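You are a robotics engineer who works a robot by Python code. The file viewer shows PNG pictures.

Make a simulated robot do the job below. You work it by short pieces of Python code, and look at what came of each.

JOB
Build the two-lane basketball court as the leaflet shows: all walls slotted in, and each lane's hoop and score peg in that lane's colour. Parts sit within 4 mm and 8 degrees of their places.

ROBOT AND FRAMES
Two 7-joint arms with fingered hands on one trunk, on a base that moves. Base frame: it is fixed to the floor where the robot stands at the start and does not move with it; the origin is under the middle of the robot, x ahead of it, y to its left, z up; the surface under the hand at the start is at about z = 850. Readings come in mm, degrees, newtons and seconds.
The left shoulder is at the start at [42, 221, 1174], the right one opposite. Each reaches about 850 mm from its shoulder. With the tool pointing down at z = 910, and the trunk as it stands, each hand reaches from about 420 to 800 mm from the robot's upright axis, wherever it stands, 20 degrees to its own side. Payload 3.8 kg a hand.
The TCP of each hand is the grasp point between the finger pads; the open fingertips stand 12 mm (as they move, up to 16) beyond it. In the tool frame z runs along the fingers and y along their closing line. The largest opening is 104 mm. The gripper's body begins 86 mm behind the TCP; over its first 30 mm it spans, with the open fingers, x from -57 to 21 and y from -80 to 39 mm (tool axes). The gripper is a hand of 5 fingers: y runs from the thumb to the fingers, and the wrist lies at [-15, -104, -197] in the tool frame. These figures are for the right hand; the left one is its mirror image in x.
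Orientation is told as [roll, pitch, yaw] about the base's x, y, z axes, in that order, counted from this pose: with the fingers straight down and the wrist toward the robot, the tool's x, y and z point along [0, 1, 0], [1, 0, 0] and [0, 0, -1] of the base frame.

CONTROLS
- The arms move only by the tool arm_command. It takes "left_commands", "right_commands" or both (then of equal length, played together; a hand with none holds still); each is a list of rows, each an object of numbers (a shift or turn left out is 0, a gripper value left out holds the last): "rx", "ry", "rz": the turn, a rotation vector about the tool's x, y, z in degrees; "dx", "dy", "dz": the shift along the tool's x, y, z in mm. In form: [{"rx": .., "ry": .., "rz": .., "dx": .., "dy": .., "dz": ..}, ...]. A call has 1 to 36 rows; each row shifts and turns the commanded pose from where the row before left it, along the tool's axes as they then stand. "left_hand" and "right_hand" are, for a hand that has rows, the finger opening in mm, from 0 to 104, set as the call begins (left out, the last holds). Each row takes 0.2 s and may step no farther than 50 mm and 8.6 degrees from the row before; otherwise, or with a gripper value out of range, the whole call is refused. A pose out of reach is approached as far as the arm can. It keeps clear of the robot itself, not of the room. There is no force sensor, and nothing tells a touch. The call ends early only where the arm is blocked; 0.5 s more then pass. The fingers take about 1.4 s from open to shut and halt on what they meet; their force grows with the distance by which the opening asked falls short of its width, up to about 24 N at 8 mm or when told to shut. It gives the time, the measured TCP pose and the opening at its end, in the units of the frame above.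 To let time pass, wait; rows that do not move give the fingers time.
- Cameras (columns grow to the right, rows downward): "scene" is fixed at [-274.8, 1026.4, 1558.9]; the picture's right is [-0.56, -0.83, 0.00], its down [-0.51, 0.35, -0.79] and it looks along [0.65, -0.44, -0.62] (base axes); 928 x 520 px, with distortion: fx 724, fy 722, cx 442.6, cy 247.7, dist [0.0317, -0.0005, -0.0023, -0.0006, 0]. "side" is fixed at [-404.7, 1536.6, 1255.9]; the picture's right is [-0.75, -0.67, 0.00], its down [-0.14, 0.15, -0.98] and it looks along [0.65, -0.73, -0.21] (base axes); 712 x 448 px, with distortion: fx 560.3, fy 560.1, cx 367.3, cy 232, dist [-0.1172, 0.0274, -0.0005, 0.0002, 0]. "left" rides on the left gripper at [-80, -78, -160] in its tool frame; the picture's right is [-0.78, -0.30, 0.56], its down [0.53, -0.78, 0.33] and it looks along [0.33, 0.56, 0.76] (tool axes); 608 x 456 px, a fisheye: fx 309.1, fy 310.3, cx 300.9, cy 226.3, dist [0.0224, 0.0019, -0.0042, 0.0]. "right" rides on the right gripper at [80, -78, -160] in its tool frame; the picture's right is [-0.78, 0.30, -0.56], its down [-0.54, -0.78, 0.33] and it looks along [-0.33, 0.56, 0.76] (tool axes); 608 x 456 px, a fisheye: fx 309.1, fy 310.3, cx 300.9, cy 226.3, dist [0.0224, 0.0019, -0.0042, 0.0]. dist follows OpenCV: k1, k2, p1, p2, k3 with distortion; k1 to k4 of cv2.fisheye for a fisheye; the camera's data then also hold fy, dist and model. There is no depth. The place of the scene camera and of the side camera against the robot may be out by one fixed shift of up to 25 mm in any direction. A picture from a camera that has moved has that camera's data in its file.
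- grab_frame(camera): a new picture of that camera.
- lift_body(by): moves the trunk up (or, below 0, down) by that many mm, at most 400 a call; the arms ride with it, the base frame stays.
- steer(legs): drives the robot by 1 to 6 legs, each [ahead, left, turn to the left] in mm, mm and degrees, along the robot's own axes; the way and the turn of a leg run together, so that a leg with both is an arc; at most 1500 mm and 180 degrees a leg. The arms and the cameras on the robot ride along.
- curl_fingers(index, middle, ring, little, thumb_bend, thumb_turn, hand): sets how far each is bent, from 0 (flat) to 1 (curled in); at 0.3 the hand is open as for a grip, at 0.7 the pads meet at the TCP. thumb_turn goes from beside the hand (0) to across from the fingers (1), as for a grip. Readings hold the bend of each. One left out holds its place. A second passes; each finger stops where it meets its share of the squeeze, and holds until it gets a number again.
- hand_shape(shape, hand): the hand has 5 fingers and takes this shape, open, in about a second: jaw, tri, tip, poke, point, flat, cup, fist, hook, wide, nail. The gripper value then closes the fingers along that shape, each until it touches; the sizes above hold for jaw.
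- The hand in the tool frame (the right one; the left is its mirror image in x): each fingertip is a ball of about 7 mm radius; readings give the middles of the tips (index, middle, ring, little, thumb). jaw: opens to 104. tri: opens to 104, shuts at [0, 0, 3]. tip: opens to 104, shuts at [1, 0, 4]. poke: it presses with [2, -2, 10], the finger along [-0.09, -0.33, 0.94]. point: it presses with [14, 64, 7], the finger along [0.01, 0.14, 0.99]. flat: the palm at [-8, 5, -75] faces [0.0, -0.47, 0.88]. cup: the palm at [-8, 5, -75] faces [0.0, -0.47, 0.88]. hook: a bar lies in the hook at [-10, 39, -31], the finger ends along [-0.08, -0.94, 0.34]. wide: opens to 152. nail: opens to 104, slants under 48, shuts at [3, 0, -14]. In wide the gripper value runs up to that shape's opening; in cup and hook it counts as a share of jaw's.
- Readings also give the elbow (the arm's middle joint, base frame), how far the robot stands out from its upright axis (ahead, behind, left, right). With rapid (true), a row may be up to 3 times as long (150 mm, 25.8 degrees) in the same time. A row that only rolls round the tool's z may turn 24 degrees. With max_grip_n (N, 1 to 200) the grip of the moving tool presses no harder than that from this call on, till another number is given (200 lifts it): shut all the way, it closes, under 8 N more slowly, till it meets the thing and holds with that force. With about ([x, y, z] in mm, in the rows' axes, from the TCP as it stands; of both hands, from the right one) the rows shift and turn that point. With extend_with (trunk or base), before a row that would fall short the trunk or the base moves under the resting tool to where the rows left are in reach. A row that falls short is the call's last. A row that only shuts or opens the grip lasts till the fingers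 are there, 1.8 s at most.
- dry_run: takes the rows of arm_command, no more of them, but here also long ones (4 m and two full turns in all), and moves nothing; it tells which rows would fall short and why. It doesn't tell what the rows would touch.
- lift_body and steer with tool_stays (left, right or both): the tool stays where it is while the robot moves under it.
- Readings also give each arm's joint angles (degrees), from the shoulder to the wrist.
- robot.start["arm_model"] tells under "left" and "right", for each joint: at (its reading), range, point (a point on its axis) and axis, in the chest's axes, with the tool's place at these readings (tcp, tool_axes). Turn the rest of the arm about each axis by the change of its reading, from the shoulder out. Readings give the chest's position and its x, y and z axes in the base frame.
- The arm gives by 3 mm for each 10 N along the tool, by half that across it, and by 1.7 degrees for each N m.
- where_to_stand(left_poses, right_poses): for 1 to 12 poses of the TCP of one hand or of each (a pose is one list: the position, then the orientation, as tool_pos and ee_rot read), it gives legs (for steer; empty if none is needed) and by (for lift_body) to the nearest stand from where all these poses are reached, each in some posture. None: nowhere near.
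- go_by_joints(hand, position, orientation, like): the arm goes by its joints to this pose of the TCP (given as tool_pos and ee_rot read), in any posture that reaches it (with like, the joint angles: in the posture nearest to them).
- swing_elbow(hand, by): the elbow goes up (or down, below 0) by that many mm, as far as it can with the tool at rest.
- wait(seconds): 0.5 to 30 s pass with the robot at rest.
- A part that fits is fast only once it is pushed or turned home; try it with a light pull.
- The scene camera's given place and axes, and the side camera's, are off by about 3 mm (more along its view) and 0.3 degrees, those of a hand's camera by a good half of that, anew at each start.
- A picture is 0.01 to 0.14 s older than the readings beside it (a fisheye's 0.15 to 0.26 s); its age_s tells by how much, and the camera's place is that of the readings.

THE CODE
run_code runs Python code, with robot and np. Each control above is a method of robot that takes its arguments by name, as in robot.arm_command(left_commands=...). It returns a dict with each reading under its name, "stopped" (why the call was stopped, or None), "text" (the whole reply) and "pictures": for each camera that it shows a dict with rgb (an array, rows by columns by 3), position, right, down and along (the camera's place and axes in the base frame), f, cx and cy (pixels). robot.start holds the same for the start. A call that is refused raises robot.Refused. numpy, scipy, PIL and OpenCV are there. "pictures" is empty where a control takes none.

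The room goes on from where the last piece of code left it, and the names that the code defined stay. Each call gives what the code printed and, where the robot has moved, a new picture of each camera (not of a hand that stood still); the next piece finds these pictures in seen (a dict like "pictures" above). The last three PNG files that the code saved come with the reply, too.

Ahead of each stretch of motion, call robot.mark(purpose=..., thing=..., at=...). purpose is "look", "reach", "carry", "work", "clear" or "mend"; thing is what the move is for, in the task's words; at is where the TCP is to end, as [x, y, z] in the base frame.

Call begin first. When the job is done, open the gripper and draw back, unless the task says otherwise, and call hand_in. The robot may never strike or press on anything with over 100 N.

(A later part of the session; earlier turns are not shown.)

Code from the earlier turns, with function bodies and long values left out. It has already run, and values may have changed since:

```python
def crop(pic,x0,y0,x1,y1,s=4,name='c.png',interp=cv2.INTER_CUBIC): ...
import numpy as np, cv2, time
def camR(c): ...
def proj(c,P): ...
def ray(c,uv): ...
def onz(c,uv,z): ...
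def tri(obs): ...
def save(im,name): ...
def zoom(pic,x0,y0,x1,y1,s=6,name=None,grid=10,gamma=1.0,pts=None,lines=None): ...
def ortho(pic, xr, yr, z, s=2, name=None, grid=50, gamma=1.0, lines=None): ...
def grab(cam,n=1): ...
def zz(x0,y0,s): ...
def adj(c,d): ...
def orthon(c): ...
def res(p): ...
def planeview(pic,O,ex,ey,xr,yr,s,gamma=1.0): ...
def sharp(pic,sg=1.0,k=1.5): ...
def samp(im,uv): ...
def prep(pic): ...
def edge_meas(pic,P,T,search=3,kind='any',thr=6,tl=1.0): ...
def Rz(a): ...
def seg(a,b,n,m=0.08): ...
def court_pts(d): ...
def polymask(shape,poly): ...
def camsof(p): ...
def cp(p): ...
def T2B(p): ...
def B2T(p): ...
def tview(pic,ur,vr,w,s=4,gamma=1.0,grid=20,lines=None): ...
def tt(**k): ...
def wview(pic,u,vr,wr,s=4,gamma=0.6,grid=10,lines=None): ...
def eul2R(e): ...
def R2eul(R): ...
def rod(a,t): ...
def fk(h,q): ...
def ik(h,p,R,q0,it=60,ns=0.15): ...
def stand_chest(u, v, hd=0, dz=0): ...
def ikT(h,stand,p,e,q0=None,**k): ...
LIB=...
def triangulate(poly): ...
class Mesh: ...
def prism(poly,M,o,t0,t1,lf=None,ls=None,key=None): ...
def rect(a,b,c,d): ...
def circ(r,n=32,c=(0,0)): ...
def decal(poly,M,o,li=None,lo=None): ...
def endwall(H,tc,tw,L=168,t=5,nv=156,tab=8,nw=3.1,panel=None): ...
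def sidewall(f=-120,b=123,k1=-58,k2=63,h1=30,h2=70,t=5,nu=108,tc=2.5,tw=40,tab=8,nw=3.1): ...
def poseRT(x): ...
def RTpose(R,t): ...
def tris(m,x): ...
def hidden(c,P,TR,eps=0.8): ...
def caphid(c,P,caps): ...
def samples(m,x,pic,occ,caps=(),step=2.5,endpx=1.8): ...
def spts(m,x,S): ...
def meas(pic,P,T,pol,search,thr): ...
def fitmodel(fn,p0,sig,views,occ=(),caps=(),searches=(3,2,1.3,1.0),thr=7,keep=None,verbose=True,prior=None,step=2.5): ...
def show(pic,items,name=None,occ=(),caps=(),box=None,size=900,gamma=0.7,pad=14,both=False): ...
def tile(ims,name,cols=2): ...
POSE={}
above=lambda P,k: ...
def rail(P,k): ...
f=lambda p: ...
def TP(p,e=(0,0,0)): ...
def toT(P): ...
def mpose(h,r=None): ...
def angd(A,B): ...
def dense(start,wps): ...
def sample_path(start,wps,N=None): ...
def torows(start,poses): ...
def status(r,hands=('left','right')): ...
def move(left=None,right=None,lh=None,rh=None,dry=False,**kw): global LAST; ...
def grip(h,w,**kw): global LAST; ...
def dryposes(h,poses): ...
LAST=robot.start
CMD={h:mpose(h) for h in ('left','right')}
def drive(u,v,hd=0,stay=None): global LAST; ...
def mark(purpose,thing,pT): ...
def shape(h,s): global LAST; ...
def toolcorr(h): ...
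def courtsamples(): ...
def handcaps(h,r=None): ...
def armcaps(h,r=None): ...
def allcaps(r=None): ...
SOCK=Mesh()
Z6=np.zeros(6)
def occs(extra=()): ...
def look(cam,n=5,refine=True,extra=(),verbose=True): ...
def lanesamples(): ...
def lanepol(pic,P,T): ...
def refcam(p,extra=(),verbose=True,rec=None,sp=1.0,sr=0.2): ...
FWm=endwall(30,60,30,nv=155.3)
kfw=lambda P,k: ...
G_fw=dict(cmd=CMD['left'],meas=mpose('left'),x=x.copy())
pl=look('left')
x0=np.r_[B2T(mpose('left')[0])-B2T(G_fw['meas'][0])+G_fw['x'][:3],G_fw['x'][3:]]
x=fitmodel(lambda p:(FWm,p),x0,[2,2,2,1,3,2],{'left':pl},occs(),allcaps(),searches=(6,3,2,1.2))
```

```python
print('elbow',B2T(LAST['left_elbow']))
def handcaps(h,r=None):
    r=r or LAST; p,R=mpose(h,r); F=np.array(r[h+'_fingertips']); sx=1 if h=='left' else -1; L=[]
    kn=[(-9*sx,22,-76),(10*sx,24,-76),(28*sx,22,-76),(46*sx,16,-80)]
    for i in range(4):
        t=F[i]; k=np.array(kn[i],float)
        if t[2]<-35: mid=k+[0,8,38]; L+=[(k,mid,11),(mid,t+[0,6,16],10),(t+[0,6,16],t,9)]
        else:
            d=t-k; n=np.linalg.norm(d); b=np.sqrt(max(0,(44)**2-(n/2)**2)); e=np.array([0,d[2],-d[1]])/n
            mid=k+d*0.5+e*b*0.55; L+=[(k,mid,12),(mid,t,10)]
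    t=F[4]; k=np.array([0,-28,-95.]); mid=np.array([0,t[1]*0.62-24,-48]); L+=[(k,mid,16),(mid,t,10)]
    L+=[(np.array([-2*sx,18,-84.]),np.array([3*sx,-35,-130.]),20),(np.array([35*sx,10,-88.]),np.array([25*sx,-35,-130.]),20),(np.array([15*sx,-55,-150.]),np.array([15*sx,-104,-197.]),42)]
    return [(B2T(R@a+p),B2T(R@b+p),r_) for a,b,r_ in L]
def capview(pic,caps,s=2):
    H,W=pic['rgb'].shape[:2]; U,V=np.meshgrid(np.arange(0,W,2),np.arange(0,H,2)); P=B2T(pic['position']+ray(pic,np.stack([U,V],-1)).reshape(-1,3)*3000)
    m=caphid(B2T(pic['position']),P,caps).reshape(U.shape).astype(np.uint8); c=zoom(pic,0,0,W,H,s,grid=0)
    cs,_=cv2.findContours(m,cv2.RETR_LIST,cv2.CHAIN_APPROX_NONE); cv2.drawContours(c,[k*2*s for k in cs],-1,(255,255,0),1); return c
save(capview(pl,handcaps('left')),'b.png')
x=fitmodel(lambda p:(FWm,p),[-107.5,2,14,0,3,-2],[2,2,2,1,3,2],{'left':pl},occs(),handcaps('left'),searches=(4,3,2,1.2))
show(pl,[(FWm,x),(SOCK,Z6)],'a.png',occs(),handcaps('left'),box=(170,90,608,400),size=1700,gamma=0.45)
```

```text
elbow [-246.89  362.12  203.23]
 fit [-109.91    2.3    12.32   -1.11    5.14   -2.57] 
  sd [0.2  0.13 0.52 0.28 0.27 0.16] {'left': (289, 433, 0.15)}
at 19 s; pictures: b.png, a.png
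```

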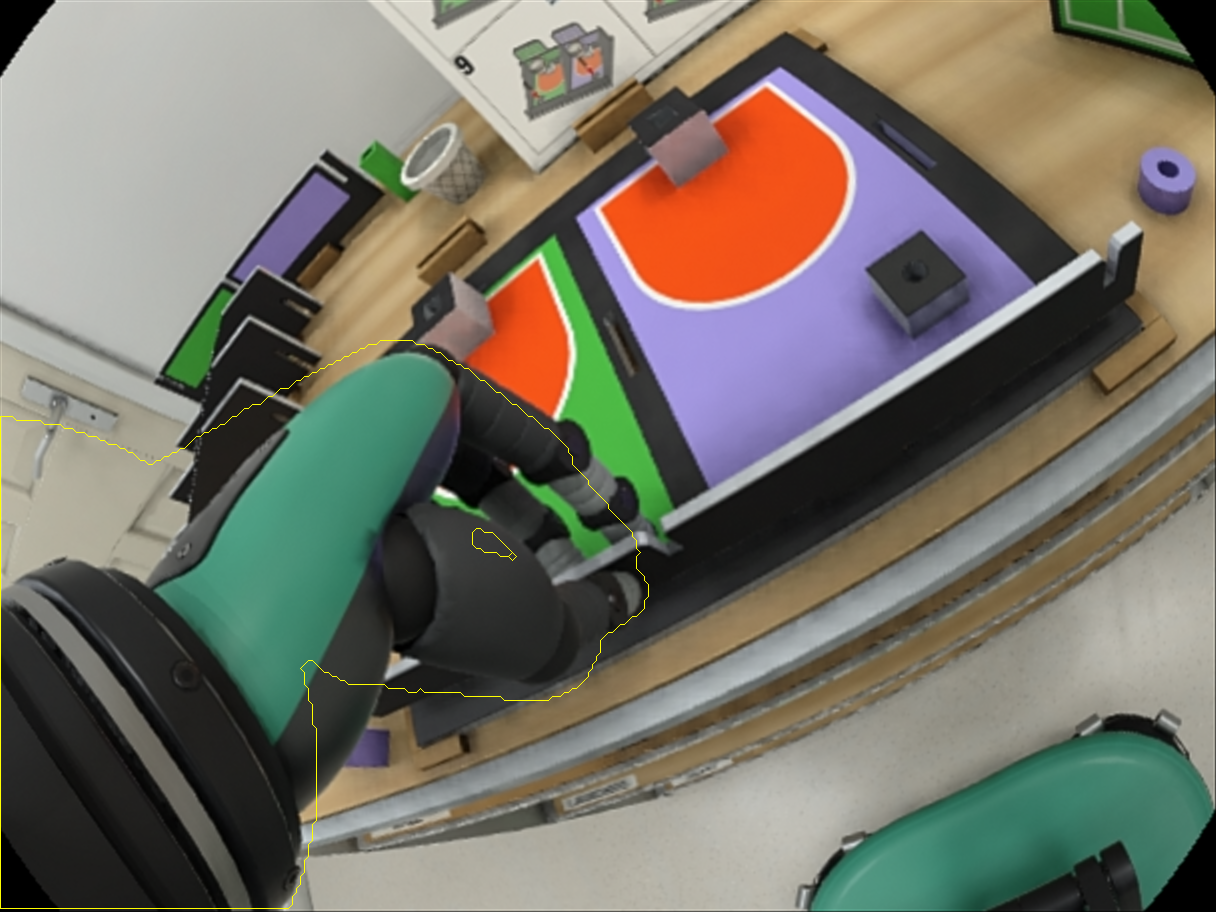

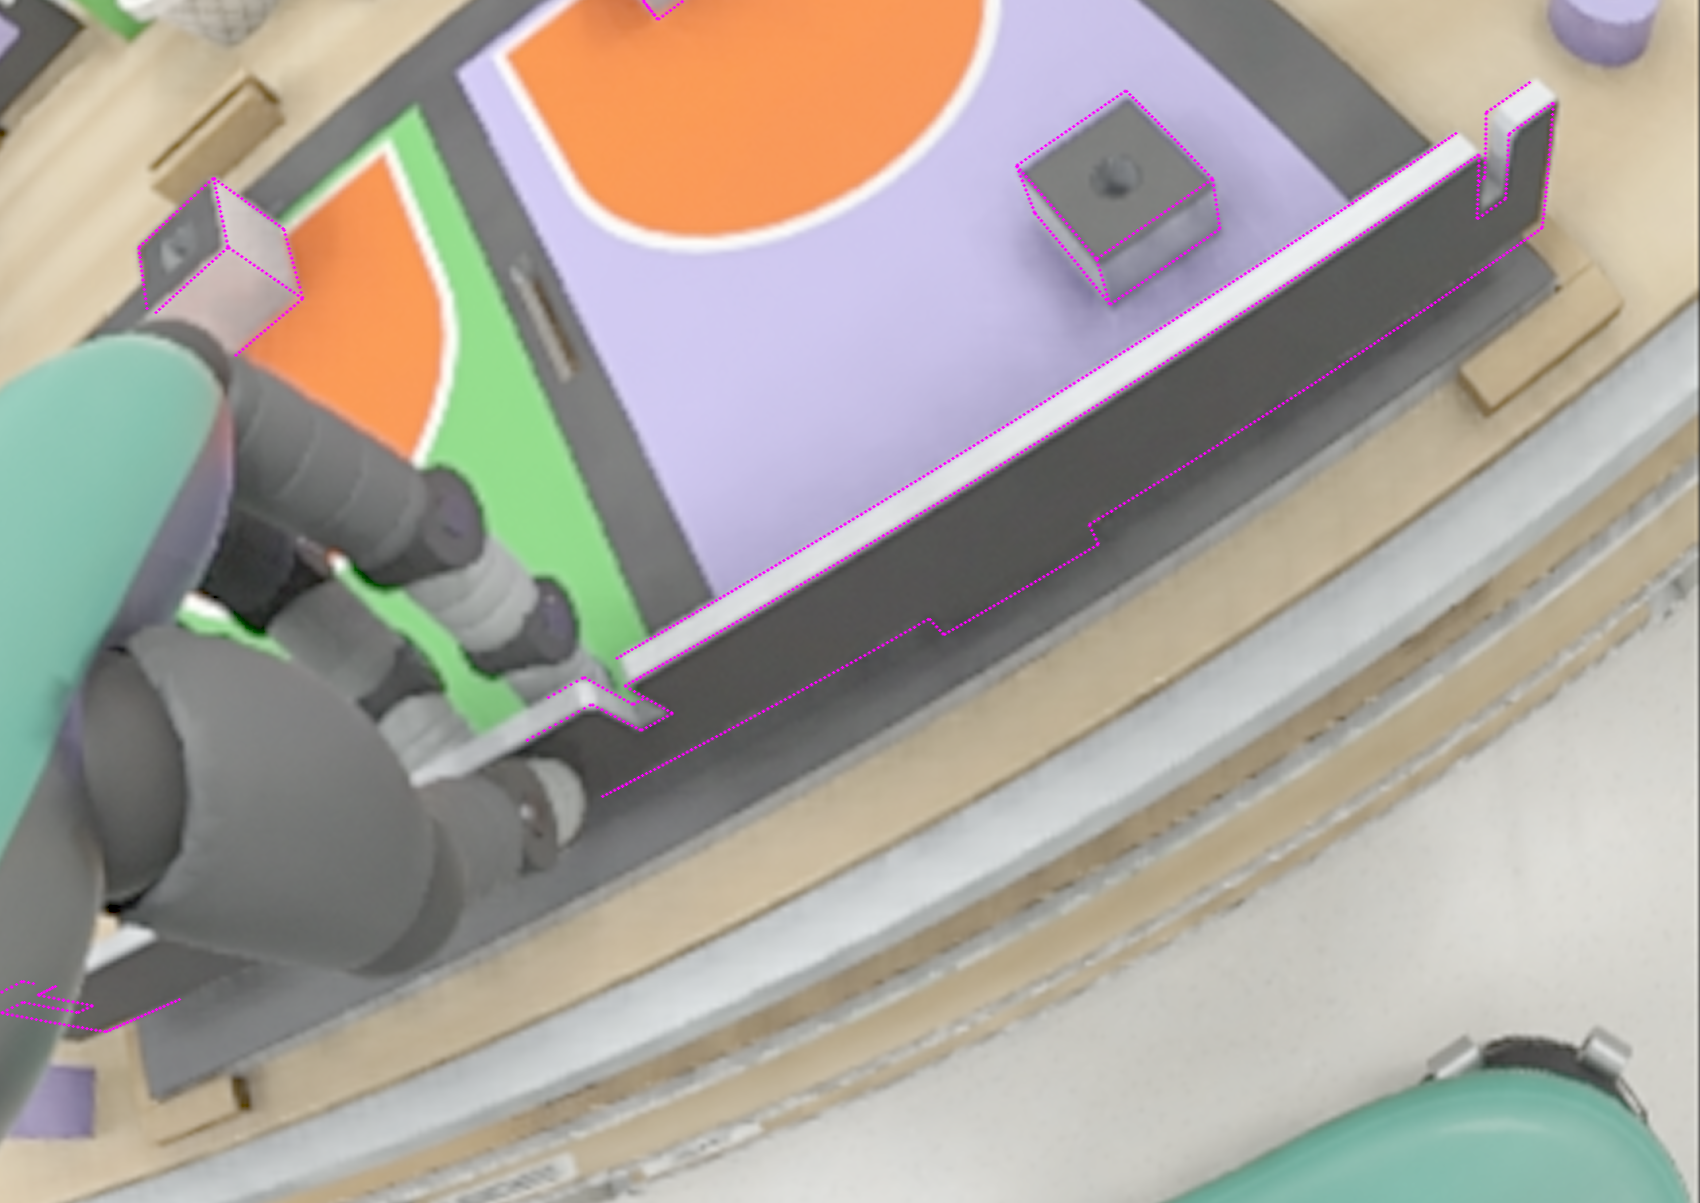

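```python
HANDPOLY=[(0,276),(30,273),(73,286),(98,243),(148,203),(188,175),(215,169),(236,180),(290,207),(300,228),(320,238),(323,260),(300,272),(272,287),(290,282),(318,281),(327,298),(316,318),(296,330),(280,343),(250,344),(208,332),(198,326),(195,345),(180,378),(153,410),(153,455),(0,455)]
def ownmask(h,extra=None):
    P=HANDPOLY if h=='left' else [(2*300.9-x,y) for x,y in HANDPOLY]
    return polymask((456,608),P)
pl=look('left',16); pl['mask']=ownmask('left')
pr=look('right',10,extra=[(FWm,x)]); ps=look('scene'); pd=look('side')
VV={'left':pl,'right':pr,'scene':ps,'side':pd}
tile([show(VV[k],[(FWm,x)],None,occs(),(),size=800,gamma=0.5) for k in ('right','scene','side')]+[zoom(pl,170,300,260,380,9,grid=0,gamma=0.5)],'a.png')
c=zoom(pl,300,170,580,320,6,grid=0,gamma=1).astype(float); save((c-15)*5,'b.png')
```

```text
cam refit [-0.14  0.16  0.34 -0.09  0.06  0.07] 136 of 184 med px 0.07
 cam refit [ 0.07  0.07  0.05  0.   -0.05  0.12] 53 of 224 med px 0.02
at 19 s; pictures: a.png, b.png
```

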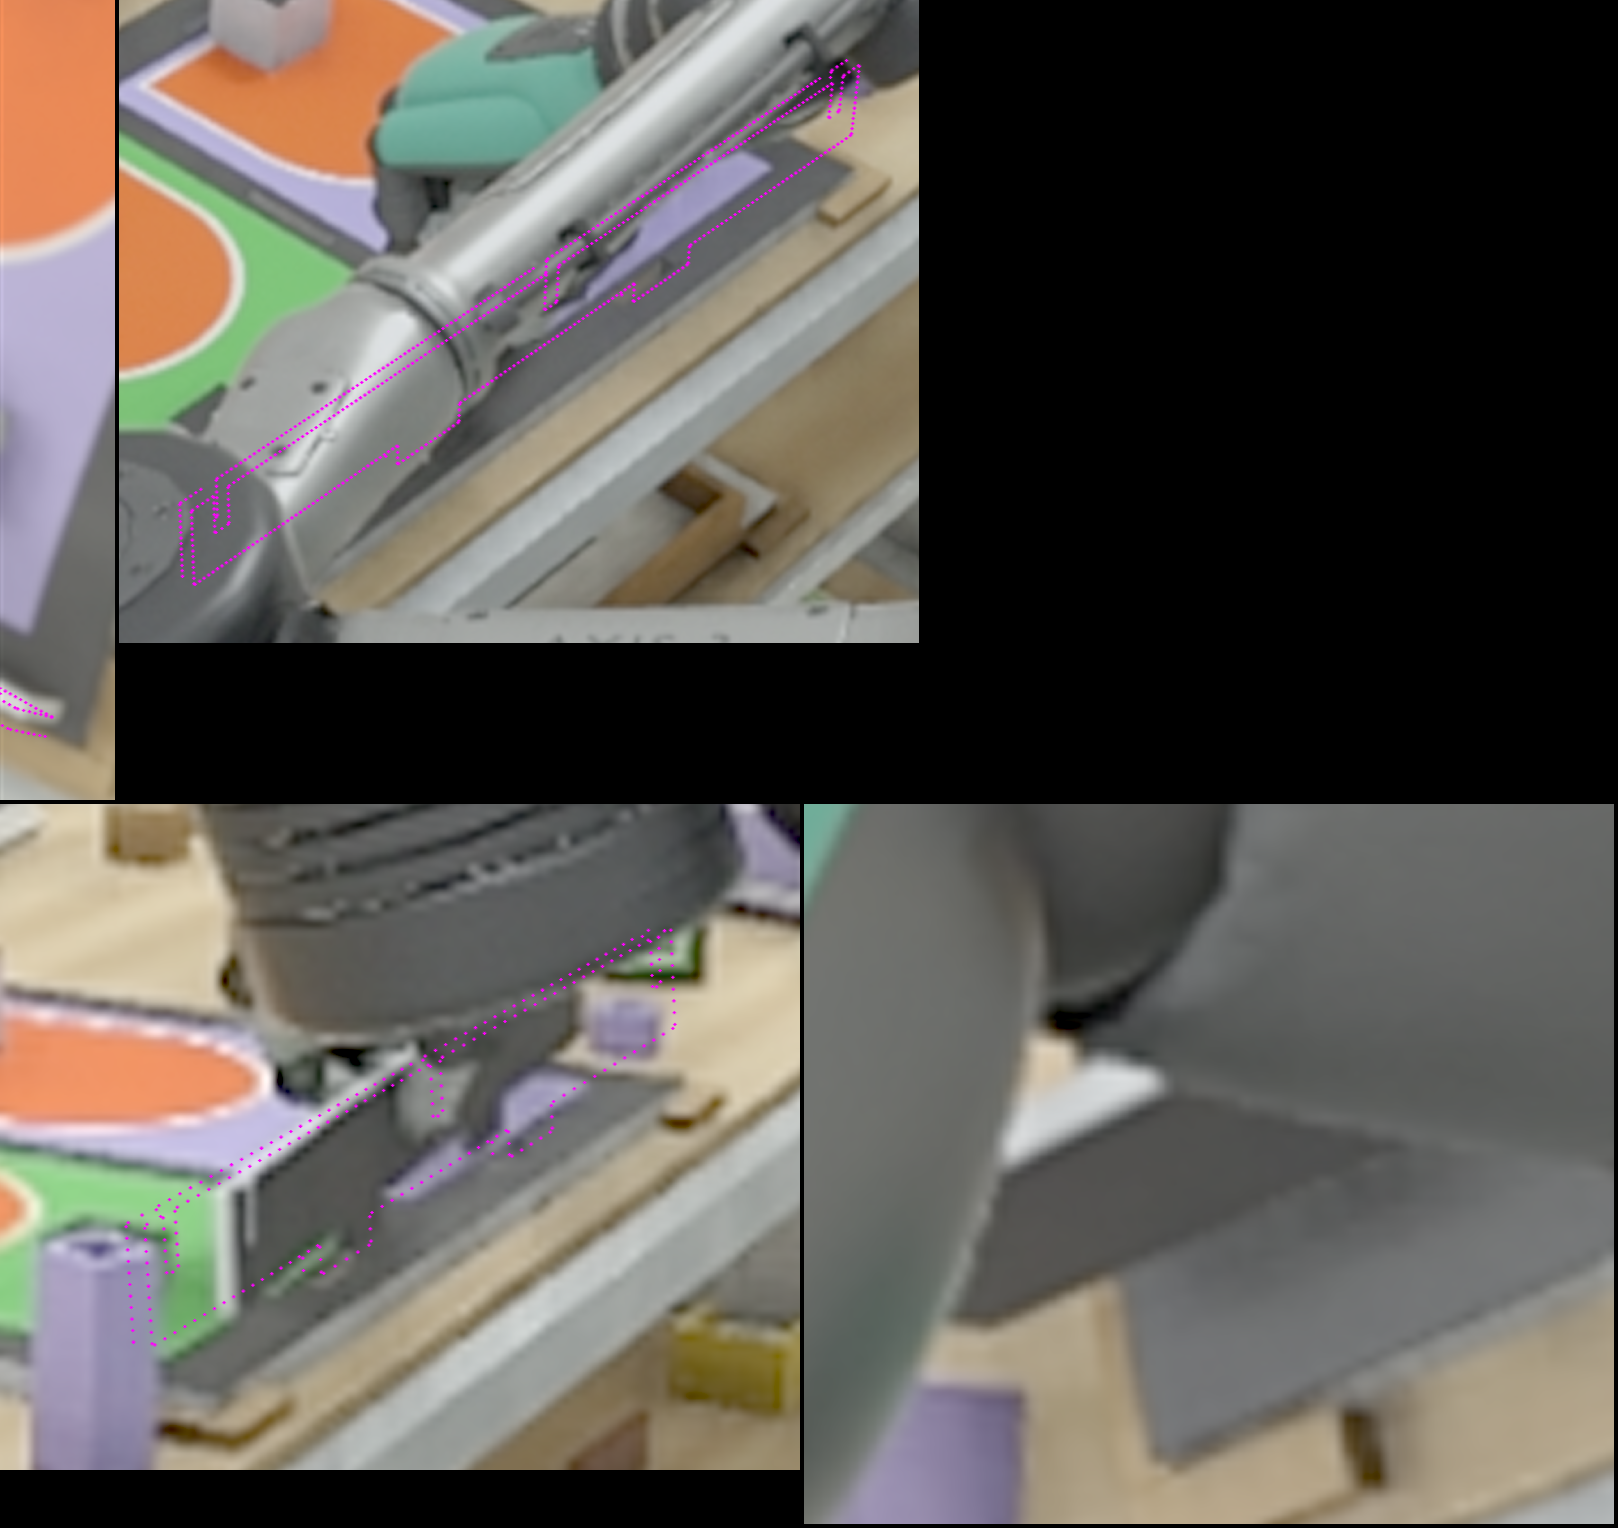

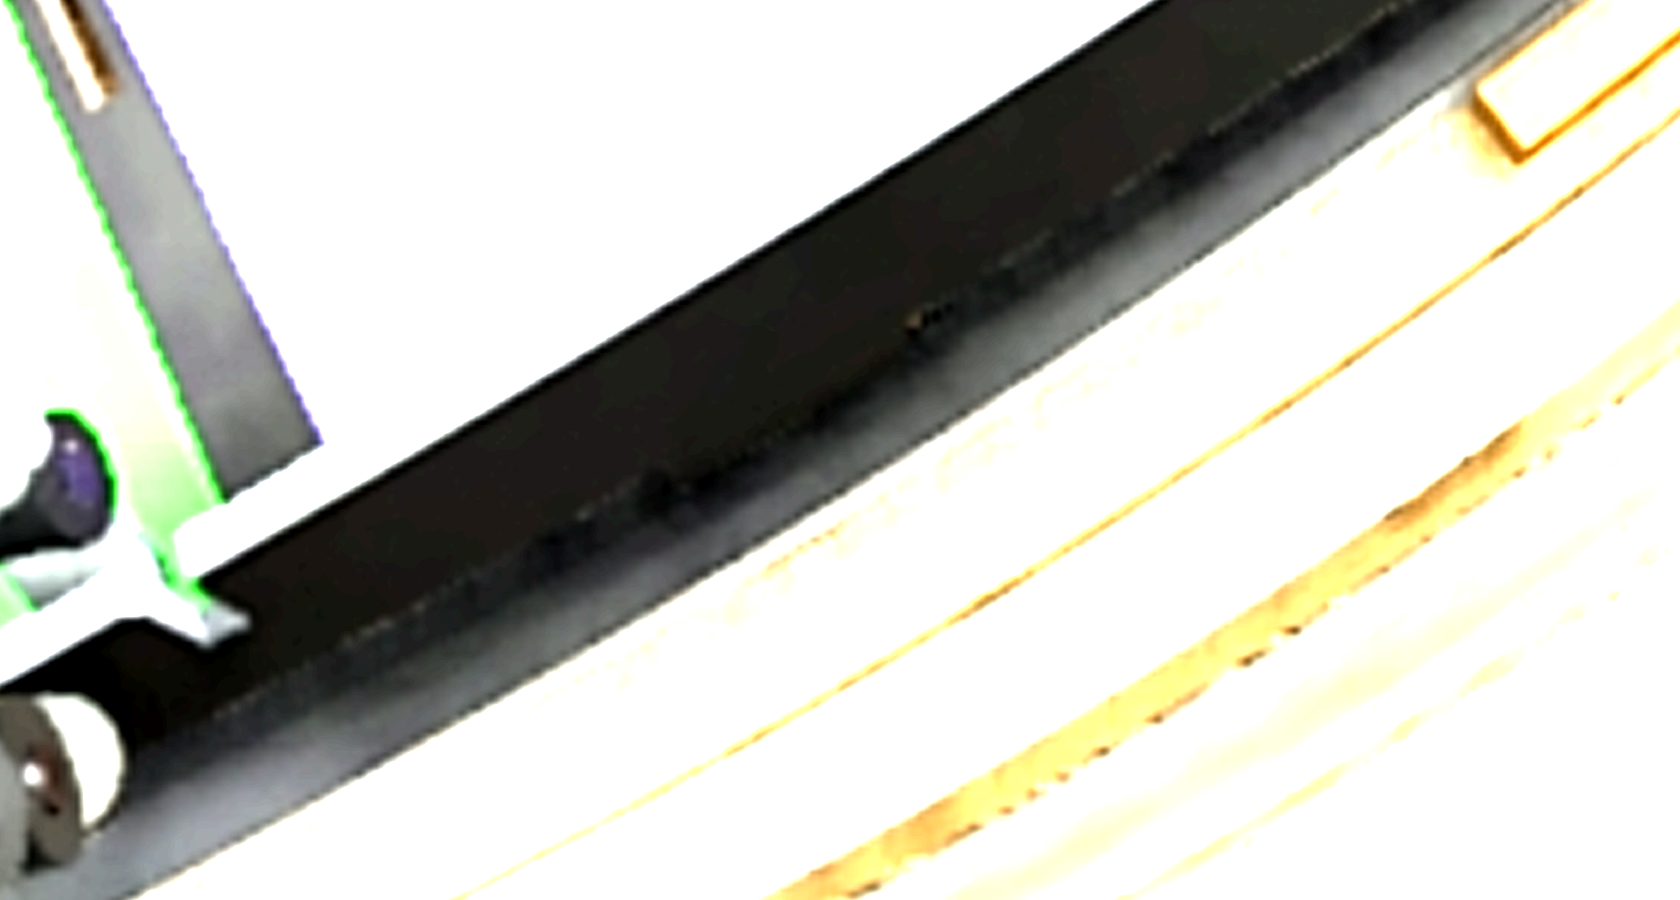

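```python
for k in ('left','side','scene','right'):
    r=robot.grab_frame(camera=k); print(k,r.get('time_s'),r['pictures'][k]['age_s'],r['text'][:200].replace('\n',' | '))
pd=look('side'); ps=look('scene'); pl2=look('left',6); pr=look('right',6)
tile([zoom(pd,420,235,510,305,9,grid=10,gamma=0.5),zoom(ps,500,200,680,340,4.5,grid=20,gamma=0.5),zoom(pr,0,280,90,380,7,grid=10,gamma=0.5),zoom(pl2,160,90,600,400,2,grid=40,gamma=0.5)],'a.png')
print(np.abs(pl2['rgb']-pl['rgb']).mean())
```

```text
left None 0.221 taken
side None 0.09 taken
scene None 0.047 taken
right None 0.195 taken
 cam refit [-0.14  0.16  0.34 -0.09  0.06  0.07] 136 of 184 med px 0.07
 cam refit [ 0.07  0.07  0.05  0.   -0.05  0.12] 53 of 224 med px 0.02
0.77611756
at 19 s; pictures: a.png
```

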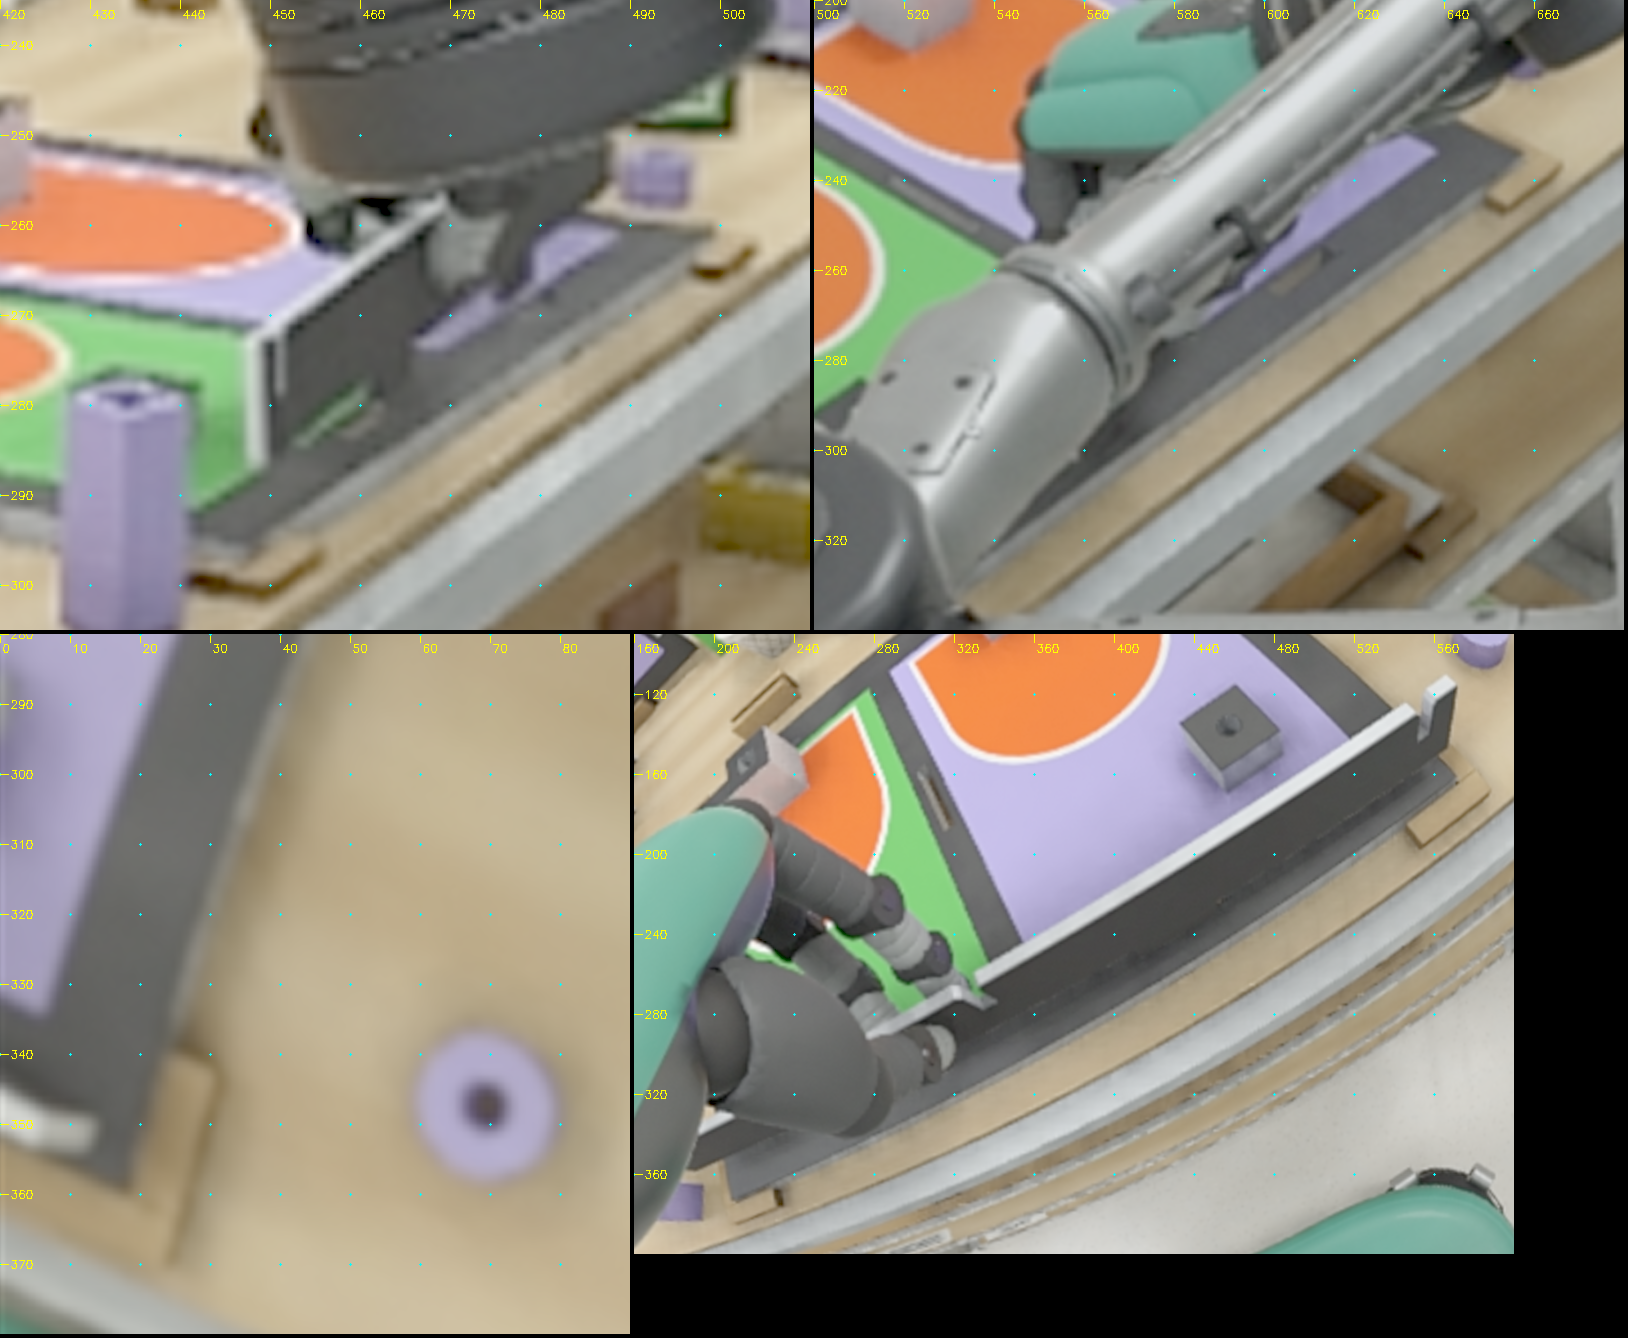

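```python
def wait(s):
    global LAST
    LAST=robot.wait(seconds=s); return LAST
r=wait(2); status(r,['left']); print(r['left_fingertips'])
pl=look('left',6); pl['mask']=ownmask('left'); pd=look('side'); ps=look('scene'); pr=look('right',6)
tile([zoom(pd,420,235,510,305,9,grid=10,gamma=0.5),zoom(ps,500,200,680,340,4.5,grid=20,gamma=0.5),zoom(pr,0,280,90,380,7,grid=10,gamma=0.5),zoom(pl,160,90,600,400,2,grid=40,gamma=0.5)],'a.png')
```

```text
t 20.7 stopped None chest [-169.4, 354.9, 1180.2] base [-171.4, 355.1, 9.6]
  left T [-108.4   21.8   37.7] [ 0.1 -0.1  0.1] off cmd [0.1 0.5 1.7] [ 0.1 -0.1  0.1] open 1.0 q [73, 32, -82, 123, 34, -95, 85]
[[-7.7, 5.5, 3.7], [13.7, 5.2, 2.4], [25.3, -5.2, -65.3], [37.4, -5.2, -69.9], [-1.0, -7.7, 3.9]]
 cam refit [-0.03 -0.08  0.78 -0.07  0.01  0.04] 144 of 183 med px 0.07
 cam refit [ 0.07  0.05  0.04 -0.   -0.04  0.11] 53 of 222 med px 0.02
at 21 s; pictures: scene, side, a.png
```

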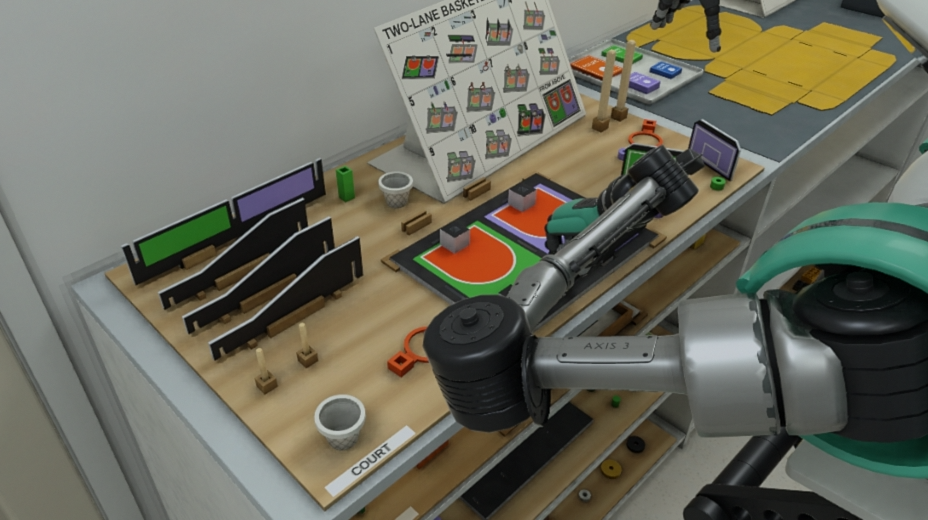

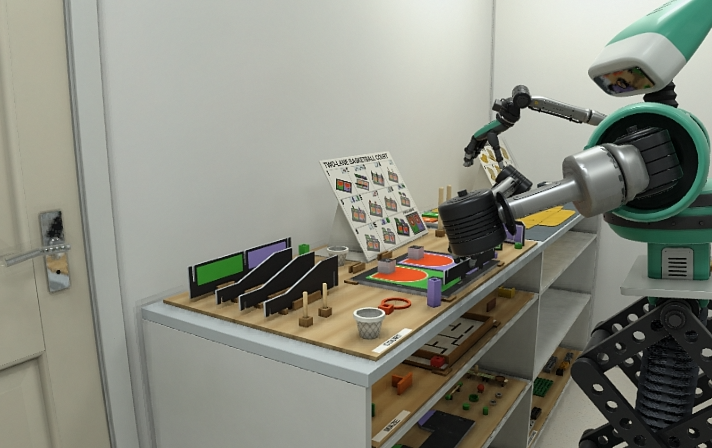

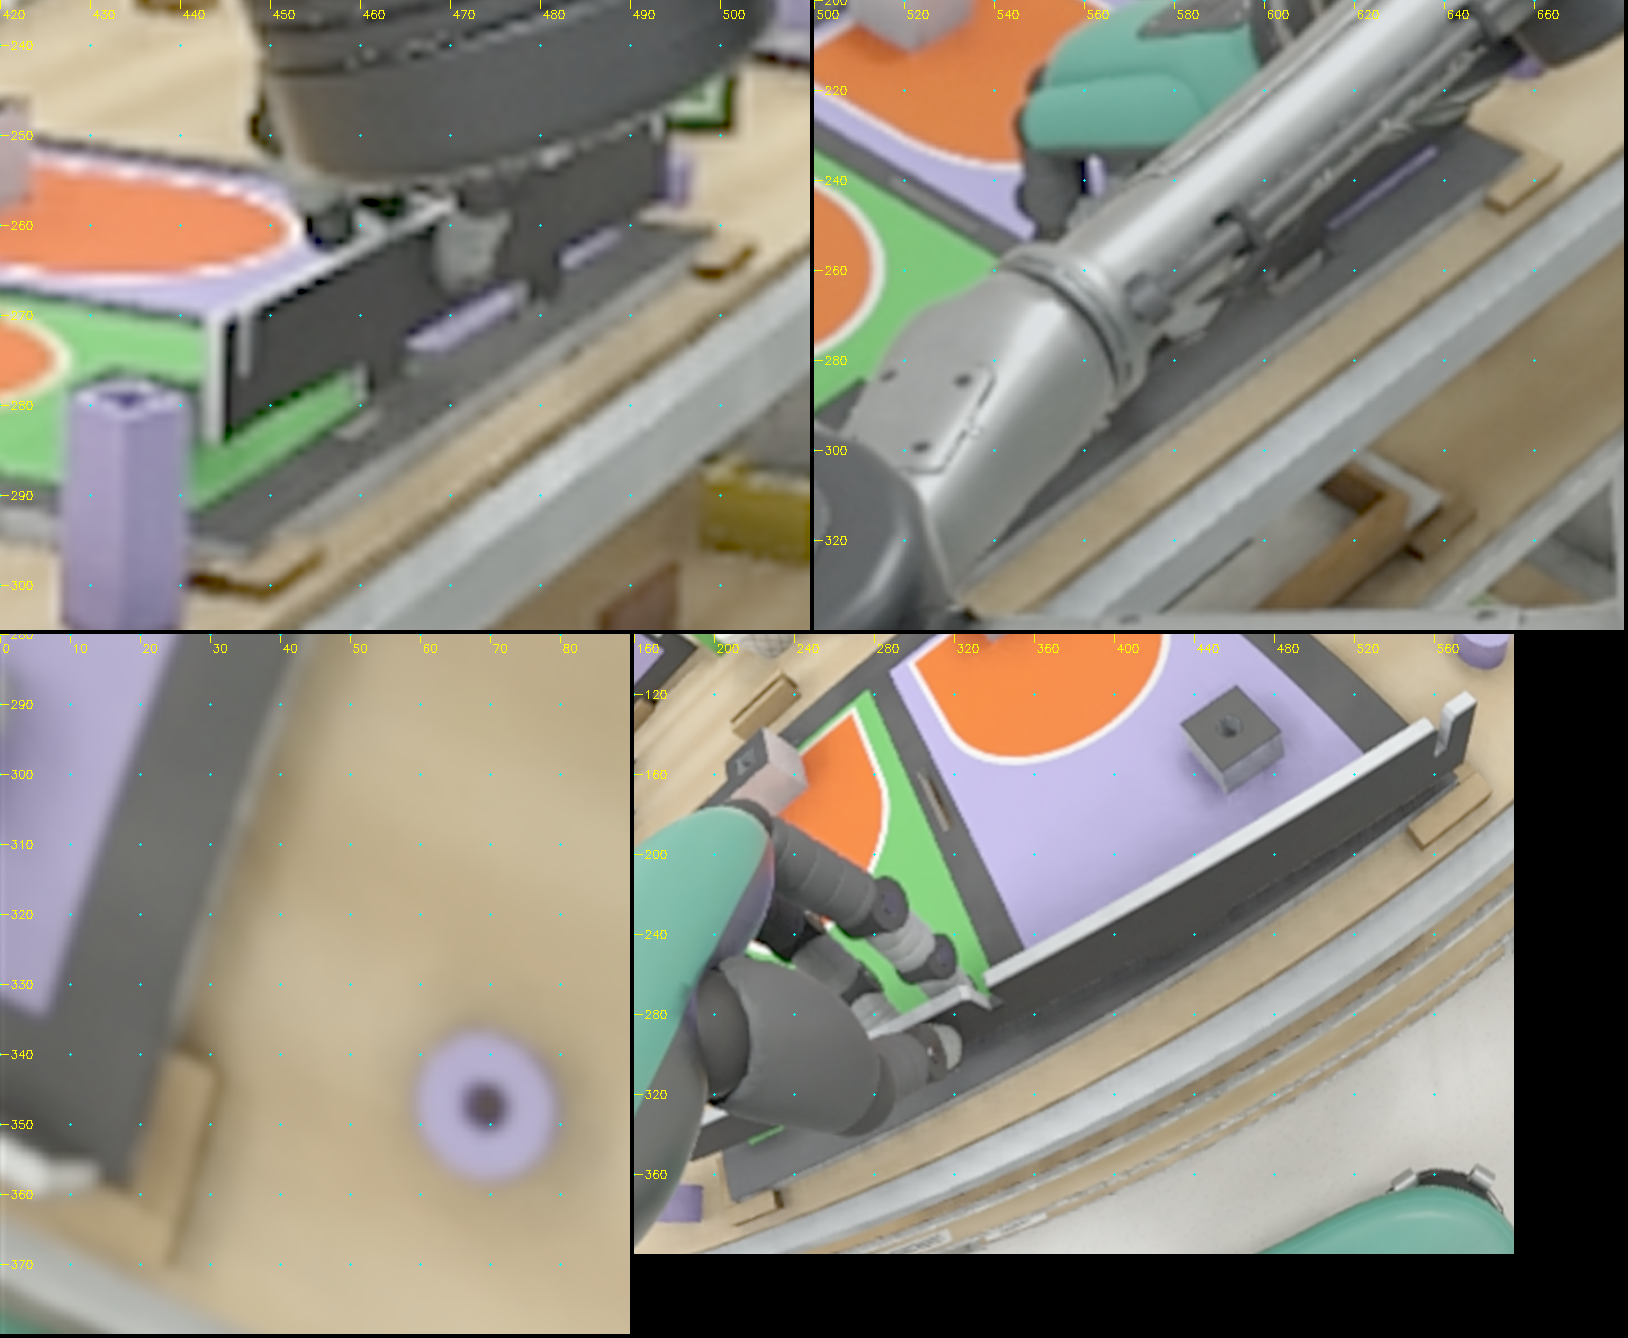

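```python
print(LAST['left_bend'])
def curl(h,**k):
    global LAST
    r=robot.curl_fingers(hand=h,**k); LAST=r; print('curl',r['time_s'],r[h+'_gripper_width'],r[h+'_fingertips'],r[h+'_bend']); return r
mark('mend','front wall',[-108,21,36])
r=curl('left',index=0.70,middle=0.70,thumb_bend=0.70)
def quad():
    global pl,pd,ps,pr
    pl=look('left',6); pl['mask']=ownmask('left'); pd=look('side'); ps=look('scene'); pr=look('right',6)
    tile([zoom(pd,420,235,510,305,9,grid=10,gamma=0.5),zoom(ps,500,200,680,340,4.5,grid=20,gamma=0.5),zoom(pr,0,280,90,380,7,grid=10,gamma=0.5),zoom(pl,160,90,600,400,2,grid=40,gamma=0.5)],'a.png')
quad()
```

```text
[0.7, 0.71, 1.0, 1.0, 0.69, 1.0]
curl 21.6 3.5 [[-3.8, 6.2, 4.0], [13.6, 6.4, 2.4], [25.3, -5.2, -65.3], [37.4, -5.2, -69.9], [2.0, -10.5, 3.5]] [0.7, 0.7, 1.0, 1.0, 0.69, 1.0]
 cam refit [ 0.   -0.14  0.91 -0.09  0.02  0.04] 162 of 184 med px 0.07
 cam refit [ 0.07  0.05  0.04 -0.   -0.05  0.12] 51 of 223 med px 0.02
at 22 s; pictures: scene, side, a.png
```

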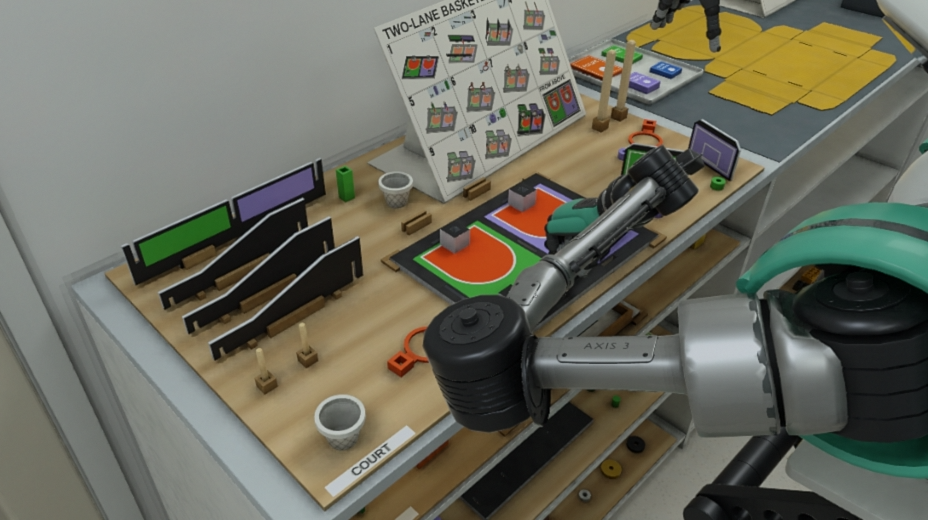

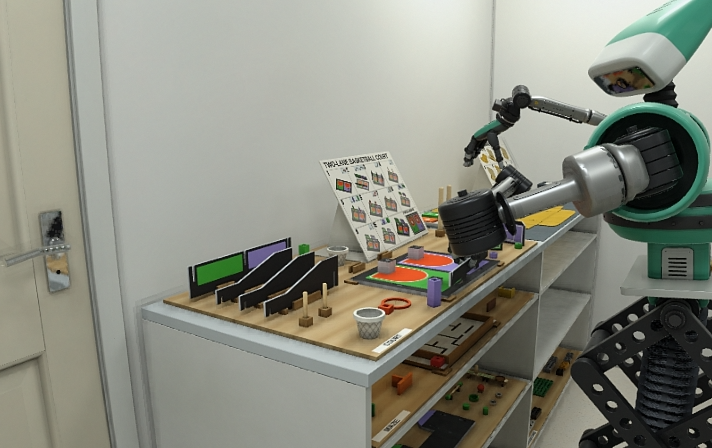

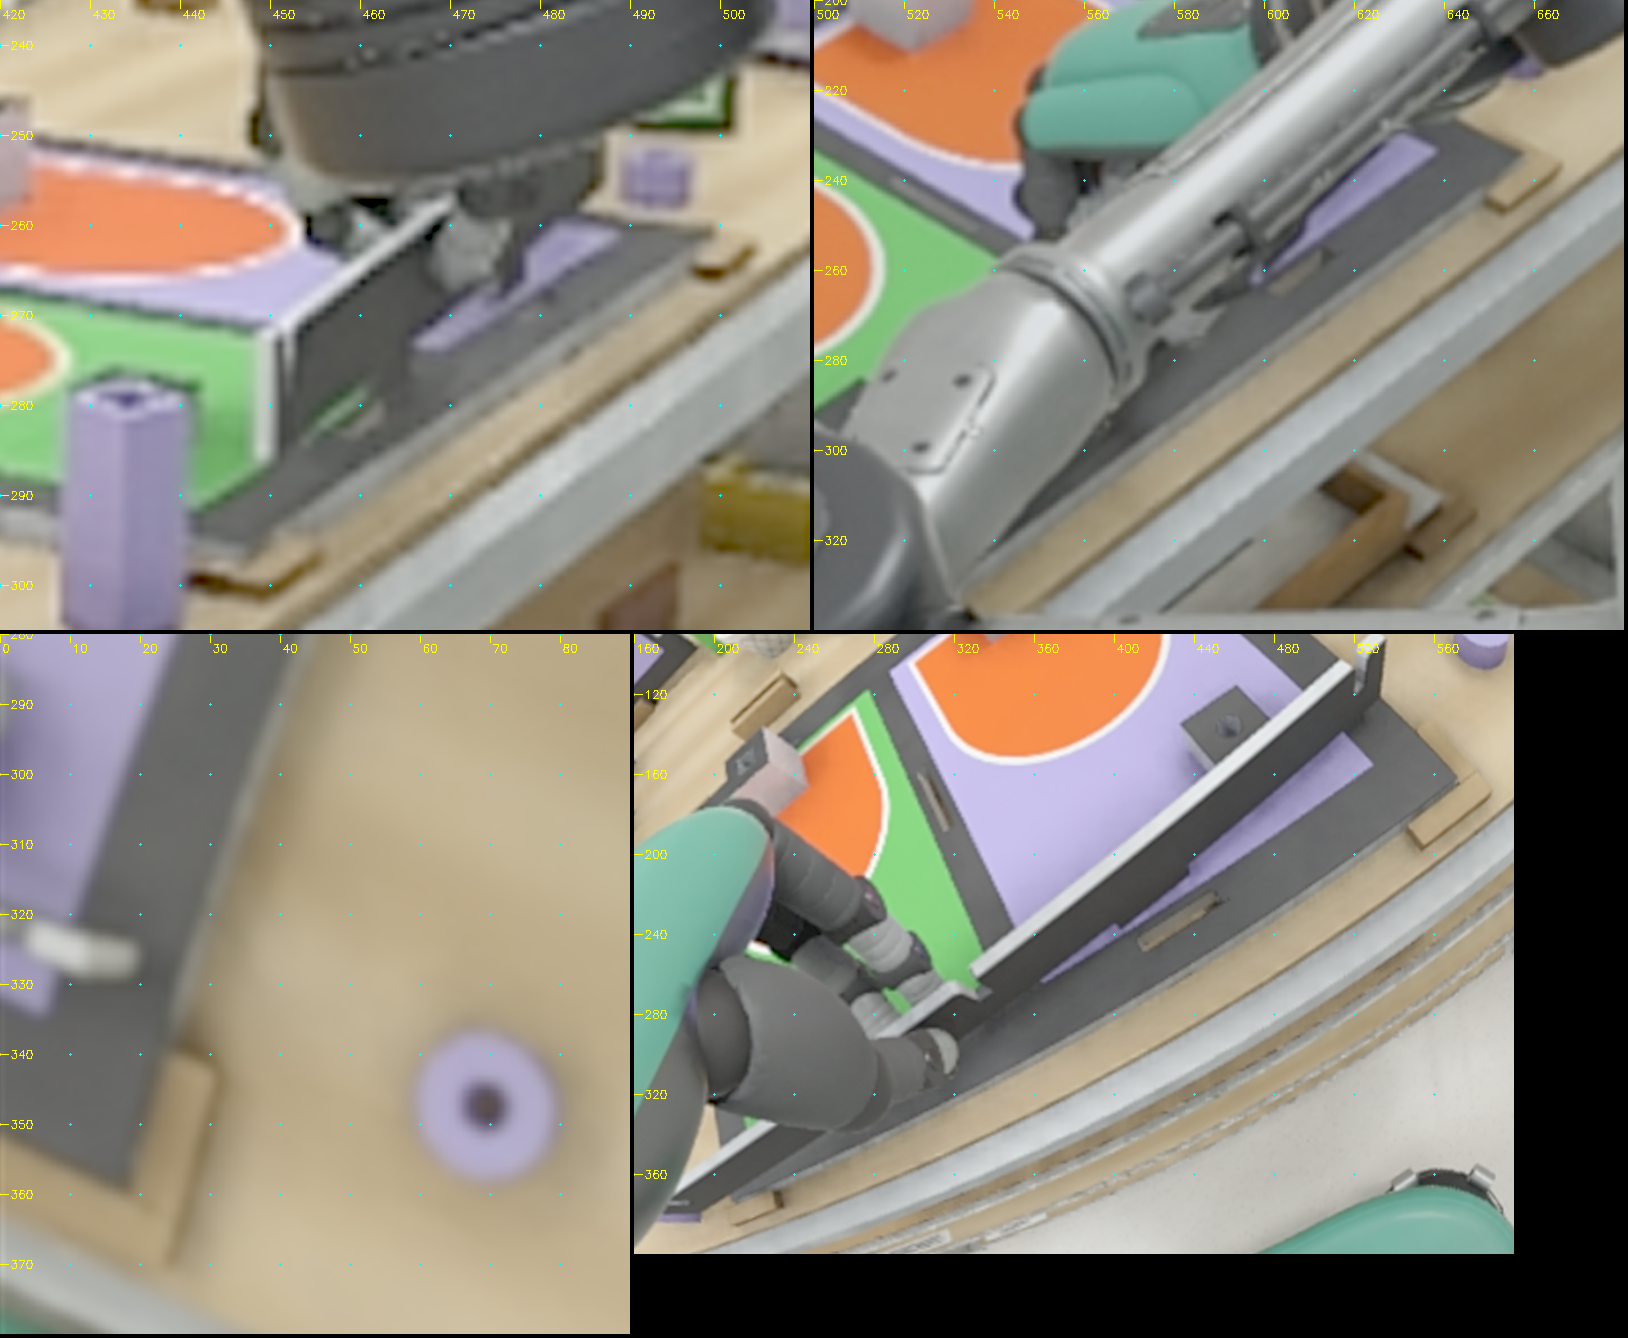

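```python
def views(hands=('left','right'),own='left',n=6,extra=(),fixed=('side','scene')):
    V={}
    for h in hands:
        V[h]=look(h,n,extra=extra)
        if h==own: V[h]['mask']=ownmask(h)
    for k in fixed: V[k]=look(k)
    return V
def capsfor(k): 
    return [c for h in ('left','right') if h!=k for c in handcaps(h)+armcaps(h)]
def fitpart(m,x0,V,sig=(2,2,2,1,3,2),searches=(4,3,2,1.2),own=None,**kw):
    # the hand's own camera uses its mask, all others the capsules
    for k,p in V.items():
        p['caps']=capsfor(k)+([] if 'mask' in p or k not in('left','right') else handcaps(k))
    return fitmodel(lambda p:(m,p),x0,sig,V,occs(),None,searches=searches,**kw)
exec(LIB.split('def fitmodel')[1].split('def show')[0].join(['def fitmodel','']).replace('S=samples(m,x,pic,occ,caps,step)','S=samples(m,x,pic,occ,pic.get("caps",()) if caps is None else caps,step)'))
V={'left':pl,'right':pr,'side':pd,'scene':ps}
x=fitpart(FWm,[-109,0,14,0,2,6.5],{'left':pl},searches=(8,5,3,2,1.2))
x=fitpart(FWm,x,V)
x2=fitpart(FWm,x,{'side':pd,'scene':ps,'right':pr},sig=(1,.3,.3,.3,1,2))
tile([show(V[k],[(FWm,x)],None,occs(),(),size=s,gamma=0.5) for k,s in (('left',1100),('side',500),('right',500),('scene',600))],'a.png')
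r=wait(0.5); print(r['left_fingertips'])
V=views(extra=[(FWm,x)]); x3=fitpart(FWm,x,V)
```

```text
fit [-104.91    2.67   14.88    1.68   -1.83    7.05] 
  sd [0.07 0.08 0.15 0.07 0.06 0.03] {'left': (409, 584, 0.15)}
 fit [-104.73    2.78   14.5     1.49   -1.8     6.96] 
  sd [0.08 0.08 0.16 0.07 0.06 0.03] {'left': (408, 584, 0.15), 'right': (11, 178, 0.14), 'side': (15, 18, 0.42)}
 fit [-104.42    2.73   14.65    1.78   -1.51    6.83] 
  sd [0.25 0.29 0.29 0.25 0.56 0.05] {'side': (16, 19, 0.23), 'right': (11, 179, 0.17)}
[[-3.8, 6.2, 4.0], [13.6, 6.4, 2.4], [25.3, -5.2, -65.3], [37.4, -5.2, -69.9], [2.0, -10.5, 3.5]]
 cam refit [ 0.09 -0.18  0.94 -0.06  0.03  0.04] 153 of 168 med px 0.06
 cam refit [ 0.06  0.04  0.04 -0.   -0.05  0.12] 51 of 208 med px 0.02
 fit [-106.56    2.93   15.13    2.25    1.85    6.49] 
  sd [0.07 0.08 0.14 0.06 0.07 0.03] {'left': (386, 589, 0.17), 'right': (15, 180, 0.37), 'side': (15, 18, 0.23)}
at 22 s; pictures: scene, side, a.png
```

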